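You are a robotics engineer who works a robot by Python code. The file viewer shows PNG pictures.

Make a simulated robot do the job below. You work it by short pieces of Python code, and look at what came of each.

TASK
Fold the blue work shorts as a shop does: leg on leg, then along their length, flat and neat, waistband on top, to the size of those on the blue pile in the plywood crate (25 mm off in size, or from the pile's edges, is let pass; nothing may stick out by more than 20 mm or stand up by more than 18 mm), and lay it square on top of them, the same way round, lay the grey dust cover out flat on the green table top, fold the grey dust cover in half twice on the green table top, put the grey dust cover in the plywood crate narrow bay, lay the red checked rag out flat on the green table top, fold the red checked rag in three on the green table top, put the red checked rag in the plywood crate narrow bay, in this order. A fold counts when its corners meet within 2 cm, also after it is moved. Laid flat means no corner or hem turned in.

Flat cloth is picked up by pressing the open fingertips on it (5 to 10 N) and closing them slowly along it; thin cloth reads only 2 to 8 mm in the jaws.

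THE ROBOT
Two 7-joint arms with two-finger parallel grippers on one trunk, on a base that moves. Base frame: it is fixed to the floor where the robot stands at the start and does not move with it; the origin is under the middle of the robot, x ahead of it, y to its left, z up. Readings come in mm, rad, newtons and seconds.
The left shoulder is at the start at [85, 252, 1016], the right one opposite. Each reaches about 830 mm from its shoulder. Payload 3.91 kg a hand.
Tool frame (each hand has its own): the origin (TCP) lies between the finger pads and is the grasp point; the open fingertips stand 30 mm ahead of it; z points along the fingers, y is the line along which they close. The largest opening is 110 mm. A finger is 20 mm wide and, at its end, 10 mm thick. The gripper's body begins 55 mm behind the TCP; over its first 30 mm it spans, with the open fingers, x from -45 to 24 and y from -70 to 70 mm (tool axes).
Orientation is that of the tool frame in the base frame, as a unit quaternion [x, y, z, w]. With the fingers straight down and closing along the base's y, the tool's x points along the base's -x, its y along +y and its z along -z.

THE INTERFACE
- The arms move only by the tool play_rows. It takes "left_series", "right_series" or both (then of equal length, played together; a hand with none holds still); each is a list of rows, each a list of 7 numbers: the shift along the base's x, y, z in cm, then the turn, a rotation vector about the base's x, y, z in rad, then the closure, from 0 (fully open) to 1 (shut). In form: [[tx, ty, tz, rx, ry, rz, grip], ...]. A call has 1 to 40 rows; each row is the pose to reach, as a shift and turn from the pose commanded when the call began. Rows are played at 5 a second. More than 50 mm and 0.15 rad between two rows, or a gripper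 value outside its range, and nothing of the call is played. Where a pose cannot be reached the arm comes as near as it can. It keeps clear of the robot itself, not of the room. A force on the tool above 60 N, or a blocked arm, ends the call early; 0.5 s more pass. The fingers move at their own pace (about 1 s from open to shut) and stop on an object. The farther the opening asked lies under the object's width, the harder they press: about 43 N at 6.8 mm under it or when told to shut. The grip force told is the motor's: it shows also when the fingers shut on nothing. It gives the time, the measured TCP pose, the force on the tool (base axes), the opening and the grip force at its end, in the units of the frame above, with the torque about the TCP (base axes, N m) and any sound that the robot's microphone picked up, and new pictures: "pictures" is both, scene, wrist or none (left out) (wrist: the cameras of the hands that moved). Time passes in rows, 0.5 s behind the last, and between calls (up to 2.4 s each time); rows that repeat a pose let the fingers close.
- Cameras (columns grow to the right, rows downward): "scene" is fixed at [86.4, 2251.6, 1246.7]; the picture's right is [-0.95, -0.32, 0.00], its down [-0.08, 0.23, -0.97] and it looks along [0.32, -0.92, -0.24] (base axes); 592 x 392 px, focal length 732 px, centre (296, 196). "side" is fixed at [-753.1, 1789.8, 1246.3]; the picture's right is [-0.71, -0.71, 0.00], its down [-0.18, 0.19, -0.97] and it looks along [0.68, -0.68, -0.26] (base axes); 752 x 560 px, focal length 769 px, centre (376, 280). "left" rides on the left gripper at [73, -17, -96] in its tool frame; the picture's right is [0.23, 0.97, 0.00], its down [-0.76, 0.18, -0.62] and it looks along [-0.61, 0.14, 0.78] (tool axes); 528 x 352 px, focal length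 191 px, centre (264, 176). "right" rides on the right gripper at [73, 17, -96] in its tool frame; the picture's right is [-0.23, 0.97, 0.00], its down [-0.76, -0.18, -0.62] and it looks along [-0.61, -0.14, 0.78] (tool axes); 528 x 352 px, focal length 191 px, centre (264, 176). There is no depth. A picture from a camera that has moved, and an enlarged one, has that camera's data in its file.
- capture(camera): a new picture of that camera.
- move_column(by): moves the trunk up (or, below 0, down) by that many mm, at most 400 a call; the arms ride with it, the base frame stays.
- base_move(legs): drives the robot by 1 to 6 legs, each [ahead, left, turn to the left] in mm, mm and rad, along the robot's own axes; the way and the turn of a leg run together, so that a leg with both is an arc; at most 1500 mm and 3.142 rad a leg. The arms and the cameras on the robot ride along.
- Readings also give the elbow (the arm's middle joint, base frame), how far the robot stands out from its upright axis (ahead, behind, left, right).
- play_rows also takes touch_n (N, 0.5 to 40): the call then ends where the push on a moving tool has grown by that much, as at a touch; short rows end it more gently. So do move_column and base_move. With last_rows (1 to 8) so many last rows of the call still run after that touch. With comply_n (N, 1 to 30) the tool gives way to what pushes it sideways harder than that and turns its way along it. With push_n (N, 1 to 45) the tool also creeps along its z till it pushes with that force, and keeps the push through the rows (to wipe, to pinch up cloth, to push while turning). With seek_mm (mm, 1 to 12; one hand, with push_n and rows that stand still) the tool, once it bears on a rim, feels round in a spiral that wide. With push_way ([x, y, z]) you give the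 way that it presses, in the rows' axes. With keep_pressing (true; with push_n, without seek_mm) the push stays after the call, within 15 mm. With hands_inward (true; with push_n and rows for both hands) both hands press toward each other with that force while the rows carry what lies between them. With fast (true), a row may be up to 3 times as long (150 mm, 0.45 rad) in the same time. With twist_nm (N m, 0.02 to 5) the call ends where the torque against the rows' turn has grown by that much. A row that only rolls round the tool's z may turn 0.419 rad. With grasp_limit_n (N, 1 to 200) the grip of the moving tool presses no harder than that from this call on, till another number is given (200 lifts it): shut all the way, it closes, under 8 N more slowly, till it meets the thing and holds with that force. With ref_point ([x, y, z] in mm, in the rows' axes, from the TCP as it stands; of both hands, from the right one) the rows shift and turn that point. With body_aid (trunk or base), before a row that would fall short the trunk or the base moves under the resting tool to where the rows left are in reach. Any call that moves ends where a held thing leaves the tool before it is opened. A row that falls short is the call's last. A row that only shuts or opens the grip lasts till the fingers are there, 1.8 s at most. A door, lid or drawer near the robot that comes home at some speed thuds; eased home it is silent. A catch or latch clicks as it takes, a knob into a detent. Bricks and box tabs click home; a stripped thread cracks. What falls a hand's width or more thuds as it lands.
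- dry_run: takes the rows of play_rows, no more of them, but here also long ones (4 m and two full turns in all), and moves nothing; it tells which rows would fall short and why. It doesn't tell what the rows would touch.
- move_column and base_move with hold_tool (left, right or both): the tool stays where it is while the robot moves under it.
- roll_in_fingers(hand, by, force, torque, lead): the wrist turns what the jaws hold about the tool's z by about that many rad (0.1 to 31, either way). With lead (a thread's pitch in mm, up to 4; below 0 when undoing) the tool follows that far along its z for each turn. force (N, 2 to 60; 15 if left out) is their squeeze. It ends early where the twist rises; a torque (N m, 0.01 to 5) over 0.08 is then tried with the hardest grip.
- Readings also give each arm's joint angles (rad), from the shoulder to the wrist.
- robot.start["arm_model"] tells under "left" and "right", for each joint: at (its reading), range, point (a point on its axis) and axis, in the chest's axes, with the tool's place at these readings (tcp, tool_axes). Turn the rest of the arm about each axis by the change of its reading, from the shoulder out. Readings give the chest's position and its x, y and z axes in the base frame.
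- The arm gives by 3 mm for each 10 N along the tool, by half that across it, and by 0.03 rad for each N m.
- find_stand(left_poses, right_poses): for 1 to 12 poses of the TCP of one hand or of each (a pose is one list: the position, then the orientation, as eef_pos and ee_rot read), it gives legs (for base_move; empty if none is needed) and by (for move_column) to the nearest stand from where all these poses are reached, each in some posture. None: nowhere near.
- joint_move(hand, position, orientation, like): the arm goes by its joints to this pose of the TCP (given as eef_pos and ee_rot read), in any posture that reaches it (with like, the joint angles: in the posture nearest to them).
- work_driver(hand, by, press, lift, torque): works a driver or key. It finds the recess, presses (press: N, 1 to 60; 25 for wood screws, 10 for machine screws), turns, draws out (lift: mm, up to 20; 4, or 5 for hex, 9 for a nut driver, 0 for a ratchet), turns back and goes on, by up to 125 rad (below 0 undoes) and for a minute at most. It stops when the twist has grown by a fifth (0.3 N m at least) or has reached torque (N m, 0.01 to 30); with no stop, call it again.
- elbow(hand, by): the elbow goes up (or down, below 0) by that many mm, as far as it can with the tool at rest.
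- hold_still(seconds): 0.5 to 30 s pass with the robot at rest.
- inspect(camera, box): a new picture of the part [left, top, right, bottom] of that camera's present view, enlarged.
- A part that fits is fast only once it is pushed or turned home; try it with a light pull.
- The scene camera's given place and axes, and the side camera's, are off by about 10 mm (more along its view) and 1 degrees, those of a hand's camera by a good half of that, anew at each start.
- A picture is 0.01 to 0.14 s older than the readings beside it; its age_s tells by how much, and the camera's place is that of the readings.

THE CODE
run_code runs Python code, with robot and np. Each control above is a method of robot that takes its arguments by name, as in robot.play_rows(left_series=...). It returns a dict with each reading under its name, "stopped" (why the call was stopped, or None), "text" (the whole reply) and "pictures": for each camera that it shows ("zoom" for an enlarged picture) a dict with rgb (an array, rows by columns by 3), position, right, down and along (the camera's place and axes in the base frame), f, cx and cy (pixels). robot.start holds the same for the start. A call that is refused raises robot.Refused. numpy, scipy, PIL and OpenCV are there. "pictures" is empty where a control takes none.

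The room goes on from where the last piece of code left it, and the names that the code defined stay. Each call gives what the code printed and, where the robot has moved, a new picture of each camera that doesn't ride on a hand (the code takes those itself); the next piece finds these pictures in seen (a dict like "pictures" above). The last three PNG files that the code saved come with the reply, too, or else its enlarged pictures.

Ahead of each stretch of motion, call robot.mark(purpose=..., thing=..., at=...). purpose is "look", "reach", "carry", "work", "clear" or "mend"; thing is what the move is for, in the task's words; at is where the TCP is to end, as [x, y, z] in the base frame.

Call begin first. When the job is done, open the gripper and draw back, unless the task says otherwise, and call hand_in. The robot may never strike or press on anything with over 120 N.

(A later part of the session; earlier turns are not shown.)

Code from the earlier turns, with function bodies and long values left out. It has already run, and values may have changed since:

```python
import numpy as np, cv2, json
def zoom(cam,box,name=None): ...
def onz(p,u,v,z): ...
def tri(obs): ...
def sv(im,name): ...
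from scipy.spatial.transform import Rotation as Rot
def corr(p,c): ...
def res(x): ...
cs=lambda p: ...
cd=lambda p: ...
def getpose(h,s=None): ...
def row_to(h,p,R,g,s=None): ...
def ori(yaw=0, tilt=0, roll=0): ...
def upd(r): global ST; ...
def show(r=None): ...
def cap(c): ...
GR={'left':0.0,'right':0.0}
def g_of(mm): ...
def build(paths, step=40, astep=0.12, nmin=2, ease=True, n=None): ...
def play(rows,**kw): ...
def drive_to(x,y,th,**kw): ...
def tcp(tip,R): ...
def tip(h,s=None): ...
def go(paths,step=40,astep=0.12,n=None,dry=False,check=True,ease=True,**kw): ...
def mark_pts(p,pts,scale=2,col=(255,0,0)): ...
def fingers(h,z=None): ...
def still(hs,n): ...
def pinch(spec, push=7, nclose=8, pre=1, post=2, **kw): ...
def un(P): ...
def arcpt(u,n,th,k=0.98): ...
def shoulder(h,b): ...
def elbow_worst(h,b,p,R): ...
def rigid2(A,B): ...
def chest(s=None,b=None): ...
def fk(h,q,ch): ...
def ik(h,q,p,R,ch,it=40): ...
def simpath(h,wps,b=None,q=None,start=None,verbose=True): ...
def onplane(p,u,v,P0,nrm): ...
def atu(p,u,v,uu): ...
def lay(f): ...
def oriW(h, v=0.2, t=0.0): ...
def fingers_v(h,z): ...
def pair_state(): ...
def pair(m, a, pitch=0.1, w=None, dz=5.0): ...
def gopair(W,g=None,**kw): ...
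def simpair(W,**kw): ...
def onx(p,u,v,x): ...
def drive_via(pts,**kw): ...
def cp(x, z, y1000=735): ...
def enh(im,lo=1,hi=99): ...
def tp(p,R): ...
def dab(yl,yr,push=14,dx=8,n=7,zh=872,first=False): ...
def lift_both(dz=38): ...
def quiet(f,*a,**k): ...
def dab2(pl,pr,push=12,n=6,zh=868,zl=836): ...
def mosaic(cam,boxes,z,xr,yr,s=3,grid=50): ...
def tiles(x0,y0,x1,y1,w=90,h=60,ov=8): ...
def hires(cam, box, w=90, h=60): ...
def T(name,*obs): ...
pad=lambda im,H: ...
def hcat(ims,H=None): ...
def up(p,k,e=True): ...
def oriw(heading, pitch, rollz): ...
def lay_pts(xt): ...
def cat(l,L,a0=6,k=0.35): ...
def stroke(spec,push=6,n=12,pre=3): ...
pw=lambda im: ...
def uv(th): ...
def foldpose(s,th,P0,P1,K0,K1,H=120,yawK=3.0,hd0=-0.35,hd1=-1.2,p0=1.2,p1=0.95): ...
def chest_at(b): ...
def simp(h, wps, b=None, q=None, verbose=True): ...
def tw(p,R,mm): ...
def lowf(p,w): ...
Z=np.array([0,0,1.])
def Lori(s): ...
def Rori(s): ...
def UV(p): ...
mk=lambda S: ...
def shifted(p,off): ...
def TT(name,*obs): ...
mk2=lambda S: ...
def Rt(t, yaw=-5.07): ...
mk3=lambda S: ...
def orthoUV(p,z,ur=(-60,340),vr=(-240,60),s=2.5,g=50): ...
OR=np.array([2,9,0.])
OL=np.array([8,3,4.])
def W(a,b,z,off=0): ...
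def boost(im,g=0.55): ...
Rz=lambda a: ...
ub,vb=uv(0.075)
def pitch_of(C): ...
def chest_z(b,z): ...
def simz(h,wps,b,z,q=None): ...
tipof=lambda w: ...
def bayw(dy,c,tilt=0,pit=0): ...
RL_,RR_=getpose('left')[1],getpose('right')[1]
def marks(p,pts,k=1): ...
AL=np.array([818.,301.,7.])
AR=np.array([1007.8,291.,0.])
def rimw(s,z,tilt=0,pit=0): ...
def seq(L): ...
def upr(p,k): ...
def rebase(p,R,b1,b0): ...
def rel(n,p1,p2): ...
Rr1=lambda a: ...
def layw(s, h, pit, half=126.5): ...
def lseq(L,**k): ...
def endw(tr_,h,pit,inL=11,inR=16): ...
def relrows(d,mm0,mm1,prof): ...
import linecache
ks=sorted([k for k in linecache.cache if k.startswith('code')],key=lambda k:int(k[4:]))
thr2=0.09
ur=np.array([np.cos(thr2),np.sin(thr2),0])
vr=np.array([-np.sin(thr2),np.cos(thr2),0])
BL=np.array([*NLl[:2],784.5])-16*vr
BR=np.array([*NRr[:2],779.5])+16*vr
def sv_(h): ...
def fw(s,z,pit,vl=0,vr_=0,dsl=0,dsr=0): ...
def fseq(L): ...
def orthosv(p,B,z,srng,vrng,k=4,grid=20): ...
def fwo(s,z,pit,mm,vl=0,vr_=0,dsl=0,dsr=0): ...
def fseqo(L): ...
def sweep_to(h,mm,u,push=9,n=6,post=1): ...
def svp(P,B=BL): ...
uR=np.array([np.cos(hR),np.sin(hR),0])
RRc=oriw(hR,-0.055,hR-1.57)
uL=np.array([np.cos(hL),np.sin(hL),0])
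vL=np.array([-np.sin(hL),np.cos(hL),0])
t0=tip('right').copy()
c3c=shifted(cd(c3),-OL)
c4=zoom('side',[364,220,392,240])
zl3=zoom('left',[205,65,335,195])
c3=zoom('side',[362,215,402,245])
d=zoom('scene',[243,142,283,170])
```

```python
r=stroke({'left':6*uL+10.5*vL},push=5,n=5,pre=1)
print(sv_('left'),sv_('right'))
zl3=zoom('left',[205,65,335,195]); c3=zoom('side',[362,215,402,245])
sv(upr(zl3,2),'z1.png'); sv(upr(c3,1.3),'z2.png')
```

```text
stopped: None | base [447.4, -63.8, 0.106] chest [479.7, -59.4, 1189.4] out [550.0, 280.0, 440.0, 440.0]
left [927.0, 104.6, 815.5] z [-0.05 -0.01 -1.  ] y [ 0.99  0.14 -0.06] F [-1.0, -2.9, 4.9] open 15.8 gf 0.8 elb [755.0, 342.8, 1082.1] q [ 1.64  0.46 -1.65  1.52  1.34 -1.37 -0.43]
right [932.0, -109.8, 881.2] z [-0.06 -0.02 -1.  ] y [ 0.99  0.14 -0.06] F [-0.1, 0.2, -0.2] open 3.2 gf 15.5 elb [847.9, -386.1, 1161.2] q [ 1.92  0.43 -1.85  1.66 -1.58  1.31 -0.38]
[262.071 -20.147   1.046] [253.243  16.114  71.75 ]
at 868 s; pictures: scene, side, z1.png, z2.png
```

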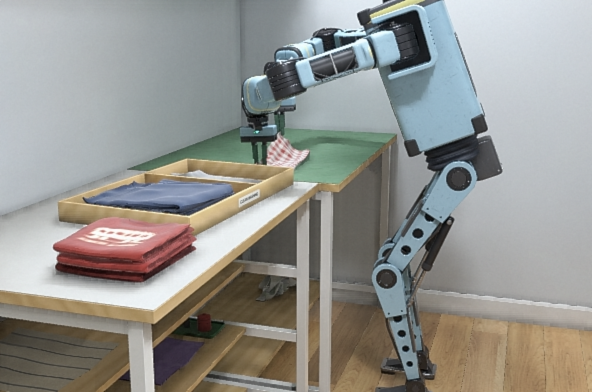

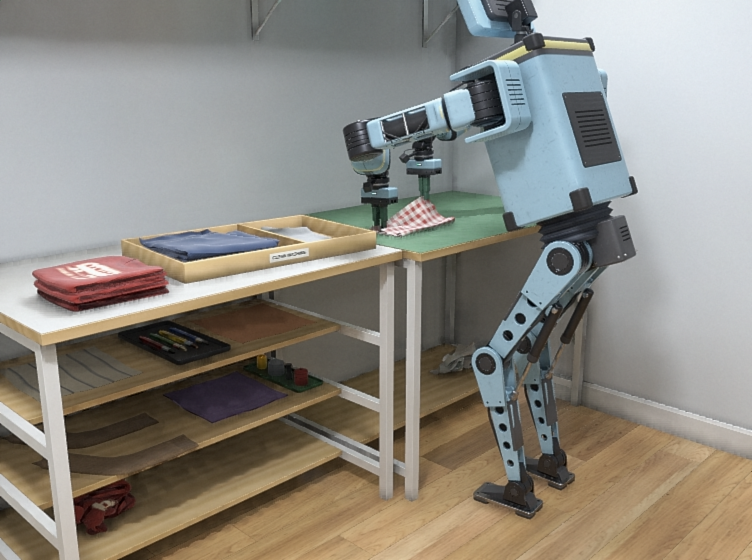

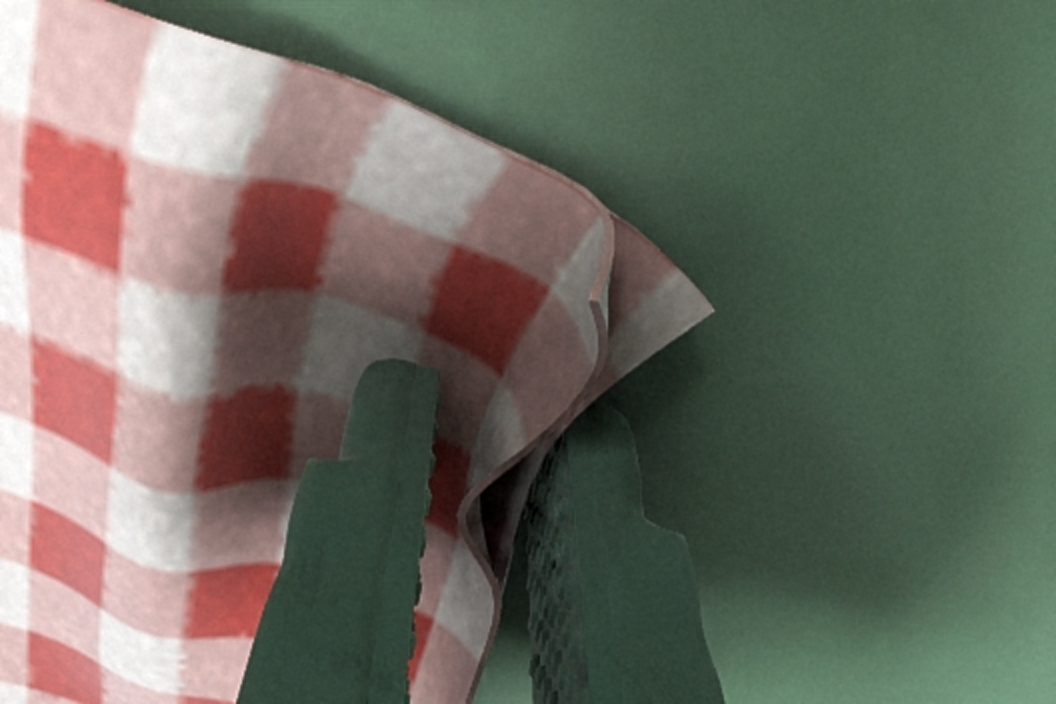

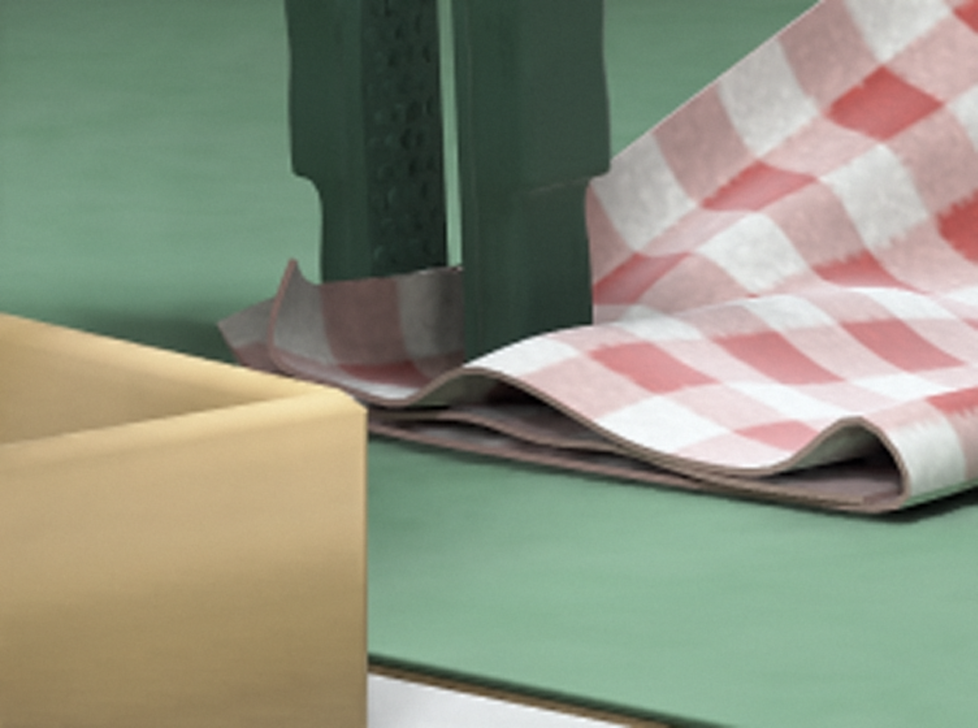

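```python
r=sweep_to('left',6.5,-uL*1.35,push=8,n=4,post=1)
print(sv_('left'))
zl2=zoom('left',[205,65,335,195])
rows=[[0,0,0.3,0,0,0,GR['left']]]+[[*map(float,(1.5*uL+f*17*vL+(5.5)*Z)/10),0,0,0,GR['left']] for f in (0.15,0.4,0.7,1.0)]
r=play({'left_series':rows}); show()
print(sv_('left'),sv_('right'))
zl3=zoom('left',[205,65,335,195]); c3=zoom('side',[362,215,402,245])
sv(hcat([upr(zl2,1.5),upr(zl3,1.5)]),'z1.png'); sv(upr(c3,1.3),'z2.png')
```

```text
stopped: None | base [447.5, -63.8, 0.106] chest [480.1, -59.4, 1189.4] out [550.0, 280.0, 440.0, 440.0]
left [923.8, 105.4, 815.8] z [-0.04 -0.01 -1.  ] y [ 0.99  0.14 -0.04] F [5.6, -0.9, 7.9] open 6.1 gf 0.1 elb [752.9, 345.9, 1082.0] q [ 1.64  0.47 -1.65  1.55  1.32 -1.36 -0.41]
right [932.2, -109.6, 880.9] z [-0.06 -0.02 -1.  ] y [ 0.99  0.14 -0.06] F [-0.2, 0.2, -0.2] open 3.2 gf 14.5 elb [849.0, -386.1, 1161.0] q [ 1.92  0.42 -1.85  1.66 -1.58  1.31 -0.38]
[259.381 -19.069   1.325]
stopped: None | base [447.4, -63.8, 0.106] chest [480.0, -59.3, 1189.4] out [550.0, 280.0, 460.0, 440.0]
left [919.6, 122.6, 817.8] z [-0.05 -0.01 -1.  ] y [ 0.99  0.14 -0.05] F [0.4, -1.7, 1.2] open 6.5 gf 0.8 elb [746.0, 360.0, 1083.9] q [ 1.64  0.52 -1.65  1.58  1.33 -1.37 -0.43]
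right [932.1, -109.4, 881.1] z [-0.06 -0.02 -1.  ] y [ 0.99  0.14 -0.06] F [-0.3, 1.1, -0.5] open 3.2 gf 15.1 elb [849.0, -386.1, 1161.0] q [ 1.92  0.42 -1.85  1.66 -1.58  1.3  -0.38]
[256.405  -1.555   3.341] [253.379  16.504  71.65 ]
at 871 s; pictures: scene, side, z1.png, z2.png
```

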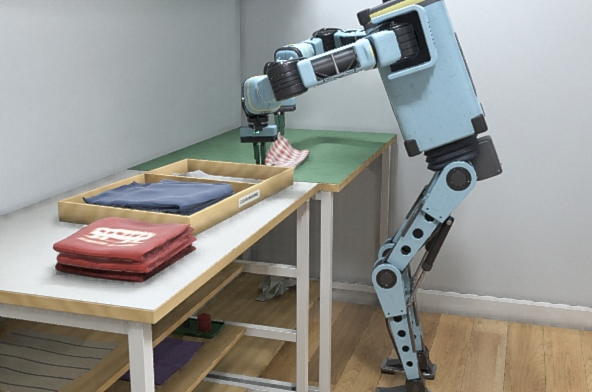

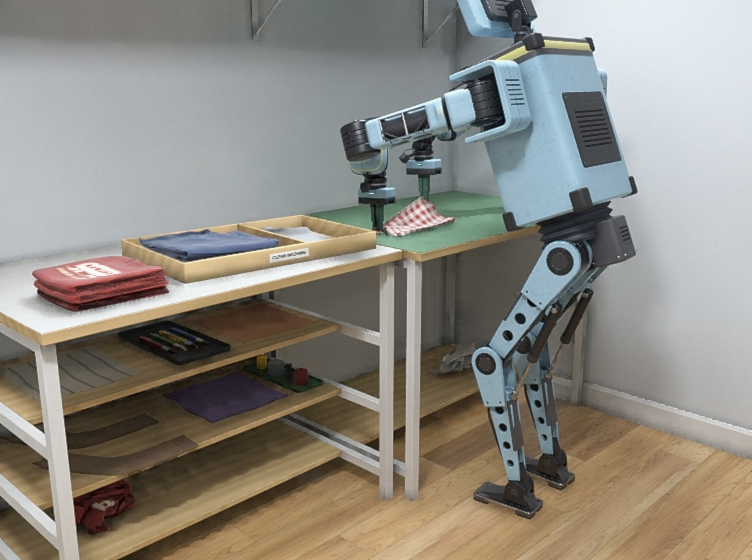

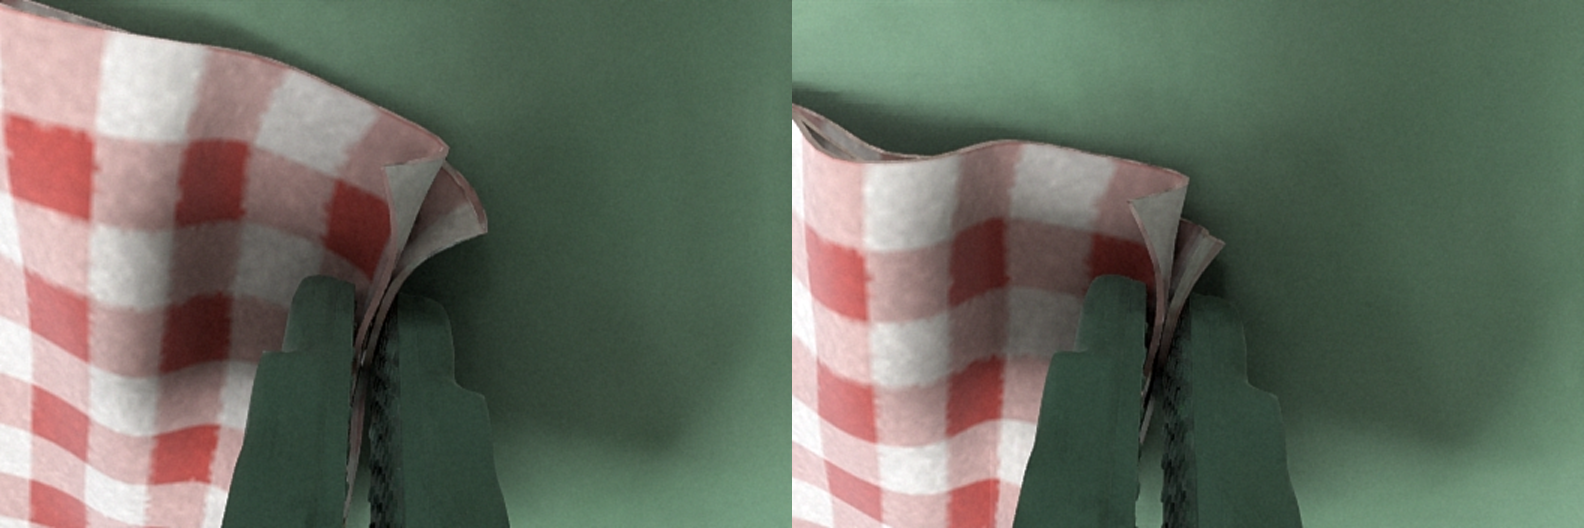

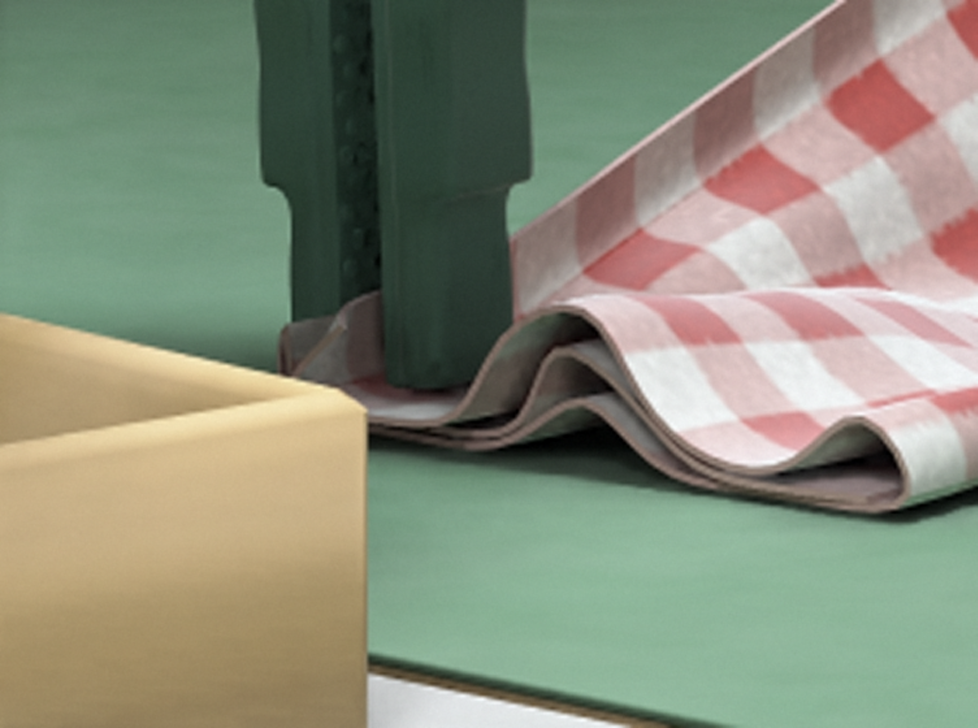

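```python
g0=GR['left']
r=play({'left_series':[[*map(float,-2.5*vL*f/10),0,0,0,g0+(1-g0)*f] for f in (0.5,1,1)]}); show()
tl,tr=tip('left'),tip('right')
print('chord',np.linalg.norm((tl-OL)-(tr-OR)),(tl-OL),(tr-OR))
zl3=zoom('left',[215,85,325,185]); zr3=zoom('right',[205,75,335,195])
sv(hcat([upr(zl3,1.5),upr(zr3,1.5)]),'z1.png')
print(AL,AR,ub,vb); print(RL_.as_matrix().round(2),RR_.as_matrix().round(2))
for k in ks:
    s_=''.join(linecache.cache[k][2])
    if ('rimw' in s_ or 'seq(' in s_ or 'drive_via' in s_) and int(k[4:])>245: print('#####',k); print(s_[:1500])
```

```text
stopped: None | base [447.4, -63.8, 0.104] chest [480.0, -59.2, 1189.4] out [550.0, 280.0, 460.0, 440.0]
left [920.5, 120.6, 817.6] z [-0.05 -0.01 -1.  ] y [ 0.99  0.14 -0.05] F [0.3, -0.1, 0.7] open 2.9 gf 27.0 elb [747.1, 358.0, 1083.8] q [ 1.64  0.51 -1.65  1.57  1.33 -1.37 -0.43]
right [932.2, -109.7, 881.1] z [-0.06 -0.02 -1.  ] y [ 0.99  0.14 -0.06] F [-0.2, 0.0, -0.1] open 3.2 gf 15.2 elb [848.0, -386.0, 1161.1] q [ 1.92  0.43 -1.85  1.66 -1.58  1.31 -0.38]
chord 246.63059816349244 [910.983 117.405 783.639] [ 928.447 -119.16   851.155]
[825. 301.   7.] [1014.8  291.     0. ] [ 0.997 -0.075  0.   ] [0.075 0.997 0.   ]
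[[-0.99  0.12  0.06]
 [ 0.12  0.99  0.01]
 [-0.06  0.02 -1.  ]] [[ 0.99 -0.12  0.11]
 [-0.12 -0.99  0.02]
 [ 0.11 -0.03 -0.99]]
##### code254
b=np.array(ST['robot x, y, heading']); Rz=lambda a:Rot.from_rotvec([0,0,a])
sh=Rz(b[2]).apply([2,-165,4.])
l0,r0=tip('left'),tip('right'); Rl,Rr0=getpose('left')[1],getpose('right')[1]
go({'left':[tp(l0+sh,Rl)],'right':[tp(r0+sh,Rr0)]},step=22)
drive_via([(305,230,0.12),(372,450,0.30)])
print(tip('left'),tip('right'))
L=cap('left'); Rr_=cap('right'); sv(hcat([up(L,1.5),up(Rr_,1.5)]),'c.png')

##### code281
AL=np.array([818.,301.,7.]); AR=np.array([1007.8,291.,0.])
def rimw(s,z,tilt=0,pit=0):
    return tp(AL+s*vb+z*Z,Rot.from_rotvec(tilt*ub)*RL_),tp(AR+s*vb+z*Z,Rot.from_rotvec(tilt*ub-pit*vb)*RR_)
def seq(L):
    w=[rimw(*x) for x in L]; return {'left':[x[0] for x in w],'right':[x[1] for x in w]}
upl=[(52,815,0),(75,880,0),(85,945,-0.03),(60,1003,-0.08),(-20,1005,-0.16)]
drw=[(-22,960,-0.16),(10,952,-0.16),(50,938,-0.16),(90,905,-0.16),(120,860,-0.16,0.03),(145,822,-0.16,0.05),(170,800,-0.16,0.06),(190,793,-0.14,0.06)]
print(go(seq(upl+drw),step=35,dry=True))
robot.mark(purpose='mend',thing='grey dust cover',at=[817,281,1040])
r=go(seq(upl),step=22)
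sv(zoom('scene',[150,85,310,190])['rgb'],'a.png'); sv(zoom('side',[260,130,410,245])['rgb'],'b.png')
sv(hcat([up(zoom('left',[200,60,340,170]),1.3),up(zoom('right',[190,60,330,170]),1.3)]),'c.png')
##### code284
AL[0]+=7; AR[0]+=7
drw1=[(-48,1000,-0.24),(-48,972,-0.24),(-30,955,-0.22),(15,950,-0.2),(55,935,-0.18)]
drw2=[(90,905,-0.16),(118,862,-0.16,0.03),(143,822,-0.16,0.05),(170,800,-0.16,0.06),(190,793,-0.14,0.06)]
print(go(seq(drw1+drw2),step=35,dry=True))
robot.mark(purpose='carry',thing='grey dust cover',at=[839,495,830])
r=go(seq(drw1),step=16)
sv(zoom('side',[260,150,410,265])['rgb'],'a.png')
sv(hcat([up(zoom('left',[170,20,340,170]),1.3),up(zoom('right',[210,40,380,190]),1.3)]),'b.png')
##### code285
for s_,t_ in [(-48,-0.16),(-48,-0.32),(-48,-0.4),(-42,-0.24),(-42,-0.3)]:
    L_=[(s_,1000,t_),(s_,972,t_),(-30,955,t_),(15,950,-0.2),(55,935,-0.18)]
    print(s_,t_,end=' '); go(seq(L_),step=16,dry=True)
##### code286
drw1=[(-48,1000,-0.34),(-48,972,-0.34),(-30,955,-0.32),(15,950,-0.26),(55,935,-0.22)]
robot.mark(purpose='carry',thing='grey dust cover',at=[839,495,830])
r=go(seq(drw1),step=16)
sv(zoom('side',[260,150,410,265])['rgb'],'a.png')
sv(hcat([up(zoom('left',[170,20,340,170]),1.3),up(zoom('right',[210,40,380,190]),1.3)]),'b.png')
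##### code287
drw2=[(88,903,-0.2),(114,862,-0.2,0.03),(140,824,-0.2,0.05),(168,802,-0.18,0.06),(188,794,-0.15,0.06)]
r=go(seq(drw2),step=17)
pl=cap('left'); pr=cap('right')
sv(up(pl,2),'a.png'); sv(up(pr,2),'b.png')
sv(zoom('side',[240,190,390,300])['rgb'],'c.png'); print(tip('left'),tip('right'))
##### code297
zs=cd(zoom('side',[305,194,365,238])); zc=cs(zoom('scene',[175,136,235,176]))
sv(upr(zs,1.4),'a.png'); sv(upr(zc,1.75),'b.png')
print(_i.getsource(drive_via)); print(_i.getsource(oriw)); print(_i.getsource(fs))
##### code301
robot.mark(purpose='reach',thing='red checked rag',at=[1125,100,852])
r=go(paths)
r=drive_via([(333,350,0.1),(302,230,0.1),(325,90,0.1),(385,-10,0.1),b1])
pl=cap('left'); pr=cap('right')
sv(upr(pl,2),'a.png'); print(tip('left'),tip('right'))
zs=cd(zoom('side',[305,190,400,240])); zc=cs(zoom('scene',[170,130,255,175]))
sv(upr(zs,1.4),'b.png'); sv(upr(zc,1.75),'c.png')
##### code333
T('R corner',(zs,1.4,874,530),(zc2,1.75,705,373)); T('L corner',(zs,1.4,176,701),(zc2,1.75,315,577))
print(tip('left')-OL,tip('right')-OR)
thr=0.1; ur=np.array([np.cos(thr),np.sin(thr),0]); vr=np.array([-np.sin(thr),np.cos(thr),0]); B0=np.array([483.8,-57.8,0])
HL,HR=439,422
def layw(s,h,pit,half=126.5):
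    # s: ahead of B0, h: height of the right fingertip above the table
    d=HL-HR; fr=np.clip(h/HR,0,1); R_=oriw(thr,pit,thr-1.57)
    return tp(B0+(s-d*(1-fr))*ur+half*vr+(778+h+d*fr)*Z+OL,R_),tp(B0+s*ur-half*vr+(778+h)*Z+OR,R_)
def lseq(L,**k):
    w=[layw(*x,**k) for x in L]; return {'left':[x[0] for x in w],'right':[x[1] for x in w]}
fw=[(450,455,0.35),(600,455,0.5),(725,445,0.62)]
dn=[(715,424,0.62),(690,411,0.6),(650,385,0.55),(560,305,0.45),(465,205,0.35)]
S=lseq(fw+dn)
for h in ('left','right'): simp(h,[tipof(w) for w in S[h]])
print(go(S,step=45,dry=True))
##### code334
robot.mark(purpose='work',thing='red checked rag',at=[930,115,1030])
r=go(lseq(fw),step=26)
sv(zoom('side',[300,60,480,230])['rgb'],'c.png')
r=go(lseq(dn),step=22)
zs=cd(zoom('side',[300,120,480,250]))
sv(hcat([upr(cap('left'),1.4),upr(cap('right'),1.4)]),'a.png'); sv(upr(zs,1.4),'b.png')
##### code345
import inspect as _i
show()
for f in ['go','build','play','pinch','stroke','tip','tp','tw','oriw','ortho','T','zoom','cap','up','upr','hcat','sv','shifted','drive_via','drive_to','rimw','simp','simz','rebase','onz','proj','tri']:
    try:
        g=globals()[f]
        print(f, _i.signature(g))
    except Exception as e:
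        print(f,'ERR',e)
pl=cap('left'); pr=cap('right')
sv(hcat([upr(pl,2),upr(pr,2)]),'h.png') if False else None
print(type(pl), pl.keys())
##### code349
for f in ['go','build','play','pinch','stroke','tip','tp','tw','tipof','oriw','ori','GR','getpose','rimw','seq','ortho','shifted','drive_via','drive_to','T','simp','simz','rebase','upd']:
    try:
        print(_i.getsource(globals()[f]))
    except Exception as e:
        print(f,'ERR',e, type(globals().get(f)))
at 872 s; pictures: scene, side, z1.png
```

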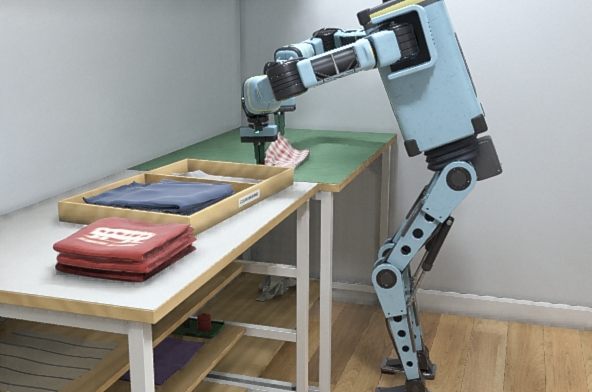

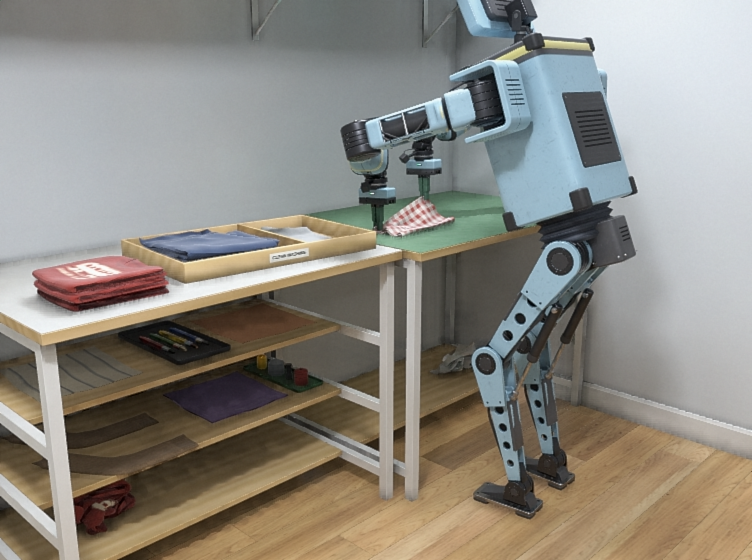

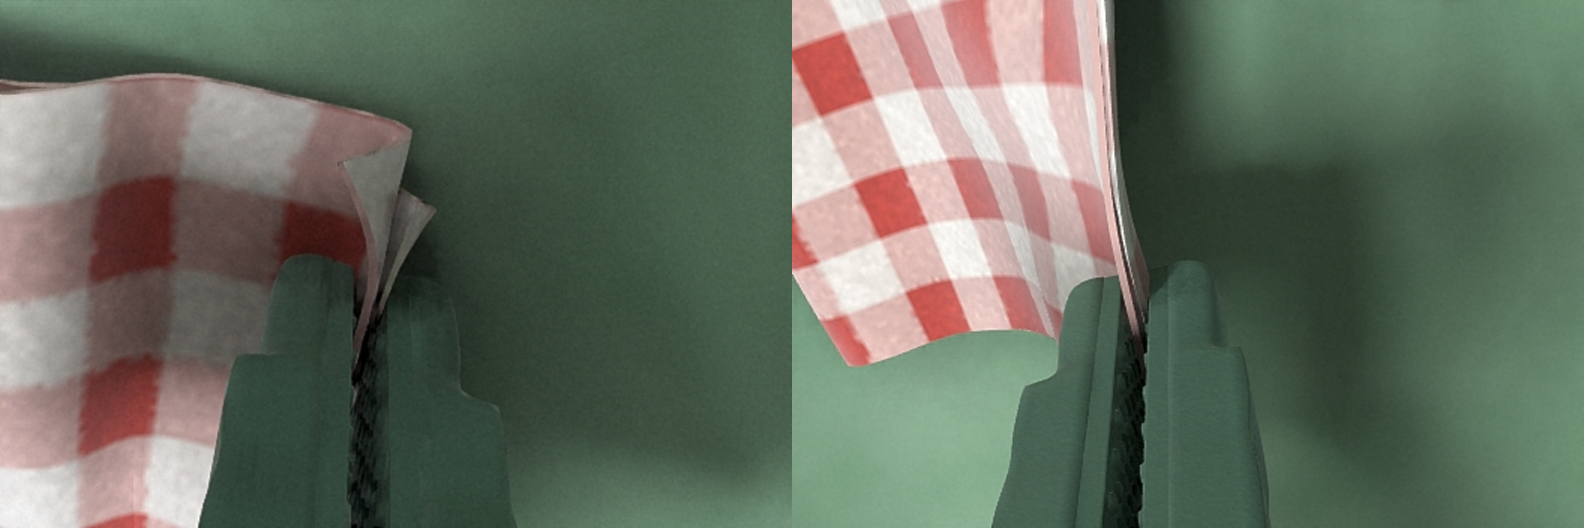

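```python
SP=246.5
AL2=np.array([825.,301.,0])-27*ub           # left fingertip on the wall's inner face, left frame (z=0)
AR2=AL2-OL*[1,1,0]+SP*ub+OR*[1,1,0]
print(AL2,AR2)
ZL0,ZR0=787.5,781.0
def bayw(s,z,tilt=-0.2,pitR=0.12,pitL=-0.1,mm=None,dzr=0,du=0):
    Rl=Rot.from_rotvec(tilt*ub)*Rot.from_rotvec(-pitL*vb)*ori(-0.05); Rr=Rot.from_rotvec(tilt*ub)*Rot.from_rotvec(-pitR*vb)*ori(-0.06)
    g=1.0 if mm is None else g_of(mm)
    a=tp(AL2+du*ub+s*vb+(ZL0+z)*Z,Rl); b=tp(AR2+du*ub+s*vb+(ZR0+z+dzr)*Z,Rr)
    return (a[0],a[1],g),(b[0],b[1],g)
def bseq(L):
    w=[bayw(*x) for x in L]; return {'left':[x[0] for x in w],'right':[x[1] for x in w]}
print(bayw(0,100)[0][1].apply([0,0,1]),bayw(0,100)[1][1].apply([0,0,1]))
draw=[(-28,155,-0.2),(-25,130,-0.2),(20,112,-0.22),(65,80,-0.25),(110,52,-0.28),(158,20,-0.3)]
S=bseq(draw)
ql=np.array([1.62,0.2,-1.6,1.9,1.4,-1.3,-1.6]); qr=np.array([1.8,0.2,-1.85,1.0,-1.6,1.25,-1.9])
for b in [(350,385,0.106),(350,385,0.3),(350,385,0.45),(380,440,0.106),(380,440,0.3),(380,440,0.45),(405,480,0.106),(405,480,0.3)]:
    o=[]
    for h,q0 in (('left',ql),('right',qr)):
        m,j,e,els,q=simz(h,[tipof(w) for w in S[h]],b,1189,q=q0)
        o.append('%s m%.2f j%d e%.0f q%s el0 %s el1 %s'%(h[0],m,j,e,q.round(1),els[0].round(-1),els[-1].round(-1)))
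    print(b,'%.0f %.0f'%(np.hypot(b[0]-647,b[1]-232),np.hypot(b[0]-700,b[1]-280))); print('   ',o[0]); print('   ',o[1])
```

```text
[798.076 303.023   0.   ] [1037.883  290.553    0.   ]
[-0.114 -0.19  -0.975] [ 0.105 -0.206 -0.973]
(350, 385, 0.106) 334 365
    l m0.25 j2 e0 q[ 1.5  0.4 -1.4  1.5  1.4 -1.4  0.9] el0 [ 700.  600. 1110.] el1 [ 650.  770. 1040.]
    r m-1.37 j4 e167 q[ 2.1 -0.  -2.3  1.1 -1.1  1.2 -1.9] el0 [ 760.  140. 1190.] el1 [ 750.  210. 1210.]
(350, 385, 0.3) 334 365
    l m-0.03 j2 e0 q[ 1.5  0.1 -1.4  1.3  1.4 -1.4  0.7] el0 [ 640.  570. 1130.] el1 [ 610.  730. 1040.]
    r m-1.16 j4 e93 q[ 1.6 -0.5 -2.  -0.6 -1.5  1.4 -2.8] el0 [ 800.   90. 1210.] el1 [ 650.  410. 1060.]
(350, 385, 0.45) 334 365
    l m-0.26 j2 e0 q[ 1.5 -0.1 -1.4  1.   1.4 -1.4  0.6] el0 [ 600.  530. 1140.] el1 [ 580.  700. 1050.]
    r m-0.38 j4 e2 q[ 1.7 -0.  -1.9  0.2 -1.6  1.4 -2.4] el0 [ 820.   70. 1210.] el1 [ 770.  350. 1090.]
(380, 440, 0.106) 338 358
    l m0.10 j2 e0 q[ 1.4  0.3 -1.4  1.6  1.3 -1.4  1. ] el0 [ 720.  600. 1110.] el1 [ 680.  790. 1020.]
    r m-0.68 j4 e42 q[ 1.6 -0.4 -2.1 -0.1 -1.5  1.4 -2.6] el0 [ 780.  110. 1200.] el1 [ 710.  390. 1080.]
(380, 440, 0.3) 338 358
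    l m-0.16 j2 e0 q[ 1.5  0.  -1.4  1.3  1.3 -1.4  0.9] el0 [ 660.  580. 1120.] el1 [ 640.  760. 1030.]
    r m0.04 j4 e0 q[ 1.8  0.1 -1.9  0.6 -1.6  1.4 -2.2] el0 [ 810.   80. 1210.] el1 [ 810.  320. 1110.]
(380, 440, 0.45) 338 358
    l m-0.40 j2 e0 q[ 1.5 -0.2 -1.4  1.1  1.3 -1.4  0.8] el0 [ 610.  550. 1140.] el1 [ 610.  730. 1030.]
    r m0.43 j4 e0 q[ 1.8  0.4 -2.   1.  -1.7  1.4 -2. ] el0 [ 820.   70. 1210.] el1 [ 860.  290. 1130.]
(405, 480, 0.106) 347 356
    l m-0.01 j2 e0 q[ 1.4  0.2 -1.4  1.6  1.3 -1.4  1.2] el0 [ 730.  610. 1110.] el1 [ 710.  800. 1010.]
    r m-0.12 j4 e0 q[ 1.7 -0.2 -1.9  0.4 -1.7  1.4 -2.3] el0 [ 790.  110. 1210.] el1 [ 780.  350. 1100.]
(405, 480, 0.3) 347 356
    l m-0.27 j2 e0 q[ 1.4 -0.  -1.4  1.4  1.3 -1.4  1. ] el0 [ 670.  580. 1120.] el1 [ 670.  780. 1020.]
    r m0.45 j4 e0 q[ 1.8  0.3 -2.   1.  -1.7  1.4 -2. ] el0 [ 810.   80. 1210.] el1 [ 860.  290. 1130.]
at 872 s; pictures: none, as the robot has not moved
```

```python
import inspect as _ins
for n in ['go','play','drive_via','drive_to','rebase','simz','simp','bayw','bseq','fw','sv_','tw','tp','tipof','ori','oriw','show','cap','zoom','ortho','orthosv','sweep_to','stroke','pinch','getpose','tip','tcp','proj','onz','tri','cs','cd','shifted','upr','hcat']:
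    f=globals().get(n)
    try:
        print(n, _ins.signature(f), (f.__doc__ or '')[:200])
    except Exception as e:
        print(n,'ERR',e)
show()
print(draw, AL2, AR2, SP)
print(GR)
```

```text
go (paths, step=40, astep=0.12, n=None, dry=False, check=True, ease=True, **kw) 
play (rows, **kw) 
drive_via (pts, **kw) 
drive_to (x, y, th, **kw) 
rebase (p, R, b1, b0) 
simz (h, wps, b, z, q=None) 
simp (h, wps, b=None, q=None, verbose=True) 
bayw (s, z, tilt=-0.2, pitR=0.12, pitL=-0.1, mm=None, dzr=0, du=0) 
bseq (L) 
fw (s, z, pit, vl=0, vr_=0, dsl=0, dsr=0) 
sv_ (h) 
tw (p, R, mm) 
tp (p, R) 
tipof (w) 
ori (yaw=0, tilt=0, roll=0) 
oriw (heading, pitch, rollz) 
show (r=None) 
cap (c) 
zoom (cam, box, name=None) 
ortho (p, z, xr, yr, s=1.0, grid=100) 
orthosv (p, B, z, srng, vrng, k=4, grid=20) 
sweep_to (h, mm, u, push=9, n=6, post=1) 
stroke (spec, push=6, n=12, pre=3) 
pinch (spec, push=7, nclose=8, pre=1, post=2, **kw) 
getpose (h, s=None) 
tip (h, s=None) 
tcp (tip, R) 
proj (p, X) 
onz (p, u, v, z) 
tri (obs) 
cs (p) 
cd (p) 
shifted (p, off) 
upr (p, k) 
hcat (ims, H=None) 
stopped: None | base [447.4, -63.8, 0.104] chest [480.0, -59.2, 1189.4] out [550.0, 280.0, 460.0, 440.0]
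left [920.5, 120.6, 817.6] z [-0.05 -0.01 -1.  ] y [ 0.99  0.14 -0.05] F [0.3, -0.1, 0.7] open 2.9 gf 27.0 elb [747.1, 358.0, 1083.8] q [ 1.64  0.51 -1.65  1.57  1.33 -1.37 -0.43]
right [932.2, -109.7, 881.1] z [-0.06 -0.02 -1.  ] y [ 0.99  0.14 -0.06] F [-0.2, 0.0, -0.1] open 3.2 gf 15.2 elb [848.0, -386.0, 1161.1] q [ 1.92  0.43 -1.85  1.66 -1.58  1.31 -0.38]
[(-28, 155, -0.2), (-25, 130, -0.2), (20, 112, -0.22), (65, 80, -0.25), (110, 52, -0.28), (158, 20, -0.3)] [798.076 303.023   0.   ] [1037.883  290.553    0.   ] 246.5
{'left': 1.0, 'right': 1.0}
at 872 s; pictures: none, as the robot has not moved
```

```python
import dis
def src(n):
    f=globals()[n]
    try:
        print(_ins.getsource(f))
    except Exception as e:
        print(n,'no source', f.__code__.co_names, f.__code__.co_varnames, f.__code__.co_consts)
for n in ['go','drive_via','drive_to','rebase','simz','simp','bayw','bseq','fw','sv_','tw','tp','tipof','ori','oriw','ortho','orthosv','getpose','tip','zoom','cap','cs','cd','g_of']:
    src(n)
```

```text
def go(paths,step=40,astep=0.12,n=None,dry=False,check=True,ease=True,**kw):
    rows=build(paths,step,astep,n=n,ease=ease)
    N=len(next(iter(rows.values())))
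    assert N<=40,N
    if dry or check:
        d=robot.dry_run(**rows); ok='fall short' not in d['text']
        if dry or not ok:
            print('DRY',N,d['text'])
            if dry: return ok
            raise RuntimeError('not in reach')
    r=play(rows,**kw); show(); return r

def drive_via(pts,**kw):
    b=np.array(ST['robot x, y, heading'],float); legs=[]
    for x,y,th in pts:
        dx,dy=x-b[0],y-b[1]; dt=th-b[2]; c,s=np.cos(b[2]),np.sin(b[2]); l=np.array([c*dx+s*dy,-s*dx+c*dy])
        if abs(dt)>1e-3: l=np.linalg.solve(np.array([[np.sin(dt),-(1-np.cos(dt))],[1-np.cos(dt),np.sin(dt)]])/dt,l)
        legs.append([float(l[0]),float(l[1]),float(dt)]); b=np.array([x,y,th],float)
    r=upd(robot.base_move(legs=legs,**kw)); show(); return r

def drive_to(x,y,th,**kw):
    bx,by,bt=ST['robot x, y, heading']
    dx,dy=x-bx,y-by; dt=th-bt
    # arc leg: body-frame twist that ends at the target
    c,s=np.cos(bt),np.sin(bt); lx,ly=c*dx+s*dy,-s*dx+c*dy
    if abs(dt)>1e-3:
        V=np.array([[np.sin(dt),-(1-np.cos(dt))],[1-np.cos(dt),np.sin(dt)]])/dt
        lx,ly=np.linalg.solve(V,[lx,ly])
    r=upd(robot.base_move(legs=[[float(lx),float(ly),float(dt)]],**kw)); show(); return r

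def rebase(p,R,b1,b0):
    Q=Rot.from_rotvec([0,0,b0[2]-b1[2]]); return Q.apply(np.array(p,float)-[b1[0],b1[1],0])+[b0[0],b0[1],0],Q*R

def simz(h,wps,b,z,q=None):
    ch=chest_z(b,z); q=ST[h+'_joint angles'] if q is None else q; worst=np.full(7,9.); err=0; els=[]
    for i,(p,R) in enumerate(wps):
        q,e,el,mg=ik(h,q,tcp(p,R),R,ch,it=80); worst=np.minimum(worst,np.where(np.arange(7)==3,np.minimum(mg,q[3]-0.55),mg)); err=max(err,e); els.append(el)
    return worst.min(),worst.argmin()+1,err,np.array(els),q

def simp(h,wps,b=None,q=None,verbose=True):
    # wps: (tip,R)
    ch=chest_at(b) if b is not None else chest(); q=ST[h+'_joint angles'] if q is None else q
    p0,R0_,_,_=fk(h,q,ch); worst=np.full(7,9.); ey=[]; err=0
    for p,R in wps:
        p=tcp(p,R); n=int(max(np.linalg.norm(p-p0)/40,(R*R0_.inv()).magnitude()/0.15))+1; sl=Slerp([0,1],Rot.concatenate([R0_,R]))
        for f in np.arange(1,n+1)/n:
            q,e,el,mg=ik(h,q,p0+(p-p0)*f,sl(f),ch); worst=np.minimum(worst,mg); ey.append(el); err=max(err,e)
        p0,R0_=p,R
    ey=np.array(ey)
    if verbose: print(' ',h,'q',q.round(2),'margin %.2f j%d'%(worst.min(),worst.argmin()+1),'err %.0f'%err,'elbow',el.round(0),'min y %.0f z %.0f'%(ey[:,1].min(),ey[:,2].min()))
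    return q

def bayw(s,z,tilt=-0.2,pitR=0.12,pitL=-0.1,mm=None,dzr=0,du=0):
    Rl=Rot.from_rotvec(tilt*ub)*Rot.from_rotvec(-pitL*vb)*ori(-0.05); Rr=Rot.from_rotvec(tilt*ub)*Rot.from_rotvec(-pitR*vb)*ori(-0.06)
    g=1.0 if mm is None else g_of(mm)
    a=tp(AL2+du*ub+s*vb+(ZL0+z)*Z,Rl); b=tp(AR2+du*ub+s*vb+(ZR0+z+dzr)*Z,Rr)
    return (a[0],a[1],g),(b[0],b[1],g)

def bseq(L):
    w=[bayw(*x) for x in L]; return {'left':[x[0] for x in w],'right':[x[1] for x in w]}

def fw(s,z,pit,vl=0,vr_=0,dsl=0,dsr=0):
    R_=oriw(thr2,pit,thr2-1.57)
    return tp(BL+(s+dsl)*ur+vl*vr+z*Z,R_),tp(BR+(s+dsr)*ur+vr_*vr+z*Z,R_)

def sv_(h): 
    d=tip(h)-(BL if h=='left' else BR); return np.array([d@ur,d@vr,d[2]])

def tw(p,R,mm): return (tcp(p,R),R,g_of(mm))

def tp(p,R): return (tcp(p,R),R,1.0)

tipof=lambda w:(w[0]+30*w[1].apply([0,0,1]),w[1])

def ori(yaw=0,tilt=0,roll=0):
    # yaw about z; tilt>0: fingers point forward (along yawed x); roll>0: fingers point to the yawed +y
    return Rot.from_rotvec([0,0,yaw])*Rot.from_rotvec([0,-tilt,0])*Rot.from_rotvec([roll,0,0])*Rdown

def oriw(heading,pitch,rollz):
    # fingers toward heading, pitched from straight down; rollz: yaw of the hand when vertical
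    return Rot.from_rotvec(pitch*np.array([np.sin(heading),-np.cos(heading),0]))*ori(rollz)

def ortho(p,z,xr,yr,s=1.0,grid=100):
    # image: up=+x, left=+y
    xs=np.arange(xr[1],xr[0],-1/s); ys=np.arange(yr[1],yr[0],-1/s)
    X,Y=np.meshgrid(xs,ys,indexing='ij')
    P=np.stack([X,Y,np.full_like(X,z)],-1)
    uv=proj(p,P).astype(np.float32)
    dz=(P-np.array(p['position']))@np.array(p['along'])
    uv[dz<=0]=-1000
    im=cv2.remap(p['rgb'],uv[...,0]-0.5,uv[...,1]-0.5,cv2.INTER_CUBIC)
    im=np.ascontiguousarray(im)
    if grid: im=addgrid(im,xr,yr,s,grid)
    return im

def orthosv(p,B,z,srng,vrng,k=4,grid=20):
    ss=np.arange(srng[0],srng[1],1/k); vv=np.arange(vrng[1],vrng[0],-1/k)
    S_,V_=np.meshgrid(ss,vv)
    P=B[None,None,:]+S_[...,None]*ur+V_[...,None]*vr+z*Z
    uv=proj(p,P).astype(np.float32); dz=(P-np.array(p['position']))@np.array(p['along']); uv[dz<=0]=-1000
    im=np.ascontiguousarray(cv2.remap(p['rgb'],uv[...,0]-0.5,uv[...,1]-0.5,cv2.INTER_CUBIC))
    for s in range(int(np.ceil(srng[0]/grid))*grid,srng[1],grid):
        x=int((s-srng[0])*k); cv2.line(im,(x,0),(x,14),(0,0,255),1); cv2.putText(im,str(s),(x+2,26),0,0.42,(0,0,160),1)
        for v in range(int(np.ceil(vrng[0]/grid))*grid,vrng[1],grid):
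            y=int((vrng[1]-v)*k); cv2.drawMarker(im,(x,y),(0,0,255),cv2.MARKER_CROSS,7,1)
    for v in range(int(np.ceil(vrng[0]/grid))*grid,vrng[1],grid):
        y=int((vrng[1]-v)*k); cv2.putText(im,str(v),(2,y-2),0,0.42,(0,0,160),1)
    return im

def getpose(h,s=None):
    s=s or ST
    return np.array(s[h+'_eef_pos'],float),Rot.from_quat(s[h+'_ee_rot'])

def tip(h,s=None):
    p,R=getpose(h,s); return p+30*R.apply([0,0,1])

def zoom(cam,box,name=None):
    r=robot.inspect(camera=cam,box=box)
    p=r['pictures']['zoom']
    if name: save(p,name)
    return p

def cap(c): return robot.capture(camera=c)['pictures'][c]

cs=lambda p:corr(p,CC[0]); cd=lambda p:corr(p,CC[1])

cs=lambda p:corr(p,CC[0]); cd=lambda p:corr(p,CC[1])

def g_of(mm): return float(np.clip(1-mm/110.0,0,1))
at 872 s; pictures: none, as the robot has not moved
```

```python
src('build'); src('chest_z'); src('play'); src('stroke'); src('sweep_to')
print(ub,vb,ZL0,ZR0,BL,BR,ur,vr,thr2)
print(sv_('left'),sv_('right'))
pl=cap('left'); pr=cap('right')
sv(hcat([upr(pl,1.5)['rgb'] if isinstance(upr(pl,1.5),dict) else upr(pl,1.5), upr(pr,1.5)['rgb'] if isinstance(upr(pr,1.5),dict) else upr(pr,1.5)]),'hands.png')
psc=cap('scene'); psd=cap('side')
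sv(psc['rgb'],'scene.png'); sv(psd['rgb'],'side.png')
```

```text
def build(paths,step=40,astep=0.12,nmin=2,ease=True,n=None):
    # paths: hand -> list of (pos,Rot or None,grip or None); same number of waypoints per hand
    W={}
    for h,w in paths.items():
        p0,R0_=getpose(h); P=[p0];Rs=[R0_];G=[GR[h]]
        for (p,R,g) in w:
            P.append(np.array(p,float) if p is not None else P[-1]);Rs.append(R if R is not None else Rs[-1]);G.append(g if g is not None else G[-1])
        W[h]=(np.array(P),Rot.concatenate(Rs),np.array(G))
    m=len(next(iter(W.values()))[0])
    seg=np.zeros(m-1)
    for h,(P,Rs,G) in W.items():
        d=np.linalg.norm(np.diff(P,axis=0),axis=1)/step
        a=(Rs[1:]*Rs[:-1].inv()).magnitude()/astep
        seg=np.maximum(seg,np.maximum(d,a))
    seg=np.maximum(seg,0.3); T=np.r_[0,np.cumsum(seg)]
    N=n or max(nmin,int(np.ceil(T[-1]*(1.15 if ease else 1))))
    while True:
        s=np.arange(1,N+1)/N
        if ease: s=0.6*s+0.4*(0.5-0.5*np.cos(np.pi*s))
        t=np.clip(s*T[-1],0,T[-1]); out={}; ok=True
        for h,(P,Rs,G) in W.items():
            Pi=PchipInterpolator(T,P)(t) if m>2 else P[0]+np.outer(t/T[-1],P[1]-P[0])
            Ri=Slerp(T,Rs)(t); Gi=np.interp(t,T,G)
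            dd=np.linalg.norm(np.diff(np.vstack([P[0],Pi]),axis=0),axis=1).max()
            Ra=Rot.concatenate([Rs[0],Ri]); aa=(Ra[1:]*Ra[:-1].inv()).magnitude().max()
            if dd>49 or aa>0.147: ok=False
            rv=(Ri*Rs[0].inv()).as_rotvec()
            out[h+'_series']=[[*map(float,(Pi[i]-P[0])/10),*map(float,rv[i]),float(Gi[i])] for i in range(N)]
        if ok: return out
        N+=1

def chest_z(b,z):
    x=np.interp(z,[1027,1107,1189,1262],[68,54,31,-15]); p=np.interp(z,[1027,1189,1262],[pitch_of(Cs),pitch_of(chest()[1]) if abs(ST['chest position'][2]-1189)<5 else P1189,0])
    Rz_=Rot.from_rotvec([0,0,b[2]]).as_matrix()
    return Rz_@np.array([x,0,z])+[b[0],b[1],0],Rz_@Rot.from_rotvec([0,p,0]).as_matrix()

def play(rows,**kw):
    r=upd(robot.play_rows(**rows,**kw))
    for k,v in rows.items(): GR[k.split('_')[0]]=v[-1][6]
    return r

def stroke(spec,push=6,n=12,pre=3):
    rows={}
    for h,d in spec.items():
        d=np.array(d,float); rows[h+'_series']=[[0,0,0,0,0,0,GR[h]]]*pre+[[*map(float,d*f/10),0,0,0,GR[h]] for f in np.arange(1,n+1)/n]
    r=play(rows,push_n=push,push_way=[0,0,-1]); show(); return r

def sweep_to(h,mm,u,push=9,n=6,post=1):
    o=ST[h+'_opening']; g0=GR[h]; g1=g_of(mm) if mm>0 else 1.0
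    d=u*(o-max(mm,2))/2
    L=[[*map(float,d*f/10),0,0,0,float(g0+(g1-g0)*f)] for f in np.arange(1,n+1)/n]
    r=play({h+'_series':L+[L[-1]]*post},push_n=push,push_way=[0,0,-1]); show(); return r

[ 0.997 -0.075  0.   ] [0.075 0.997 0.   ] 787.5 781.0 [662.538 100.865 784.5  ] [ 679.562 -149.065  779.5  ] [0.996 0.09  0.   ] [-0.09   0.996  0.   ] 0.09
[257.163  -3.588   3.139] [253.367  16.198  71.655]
at 872 s; pictures: hands.png, scene.png, side.png
```

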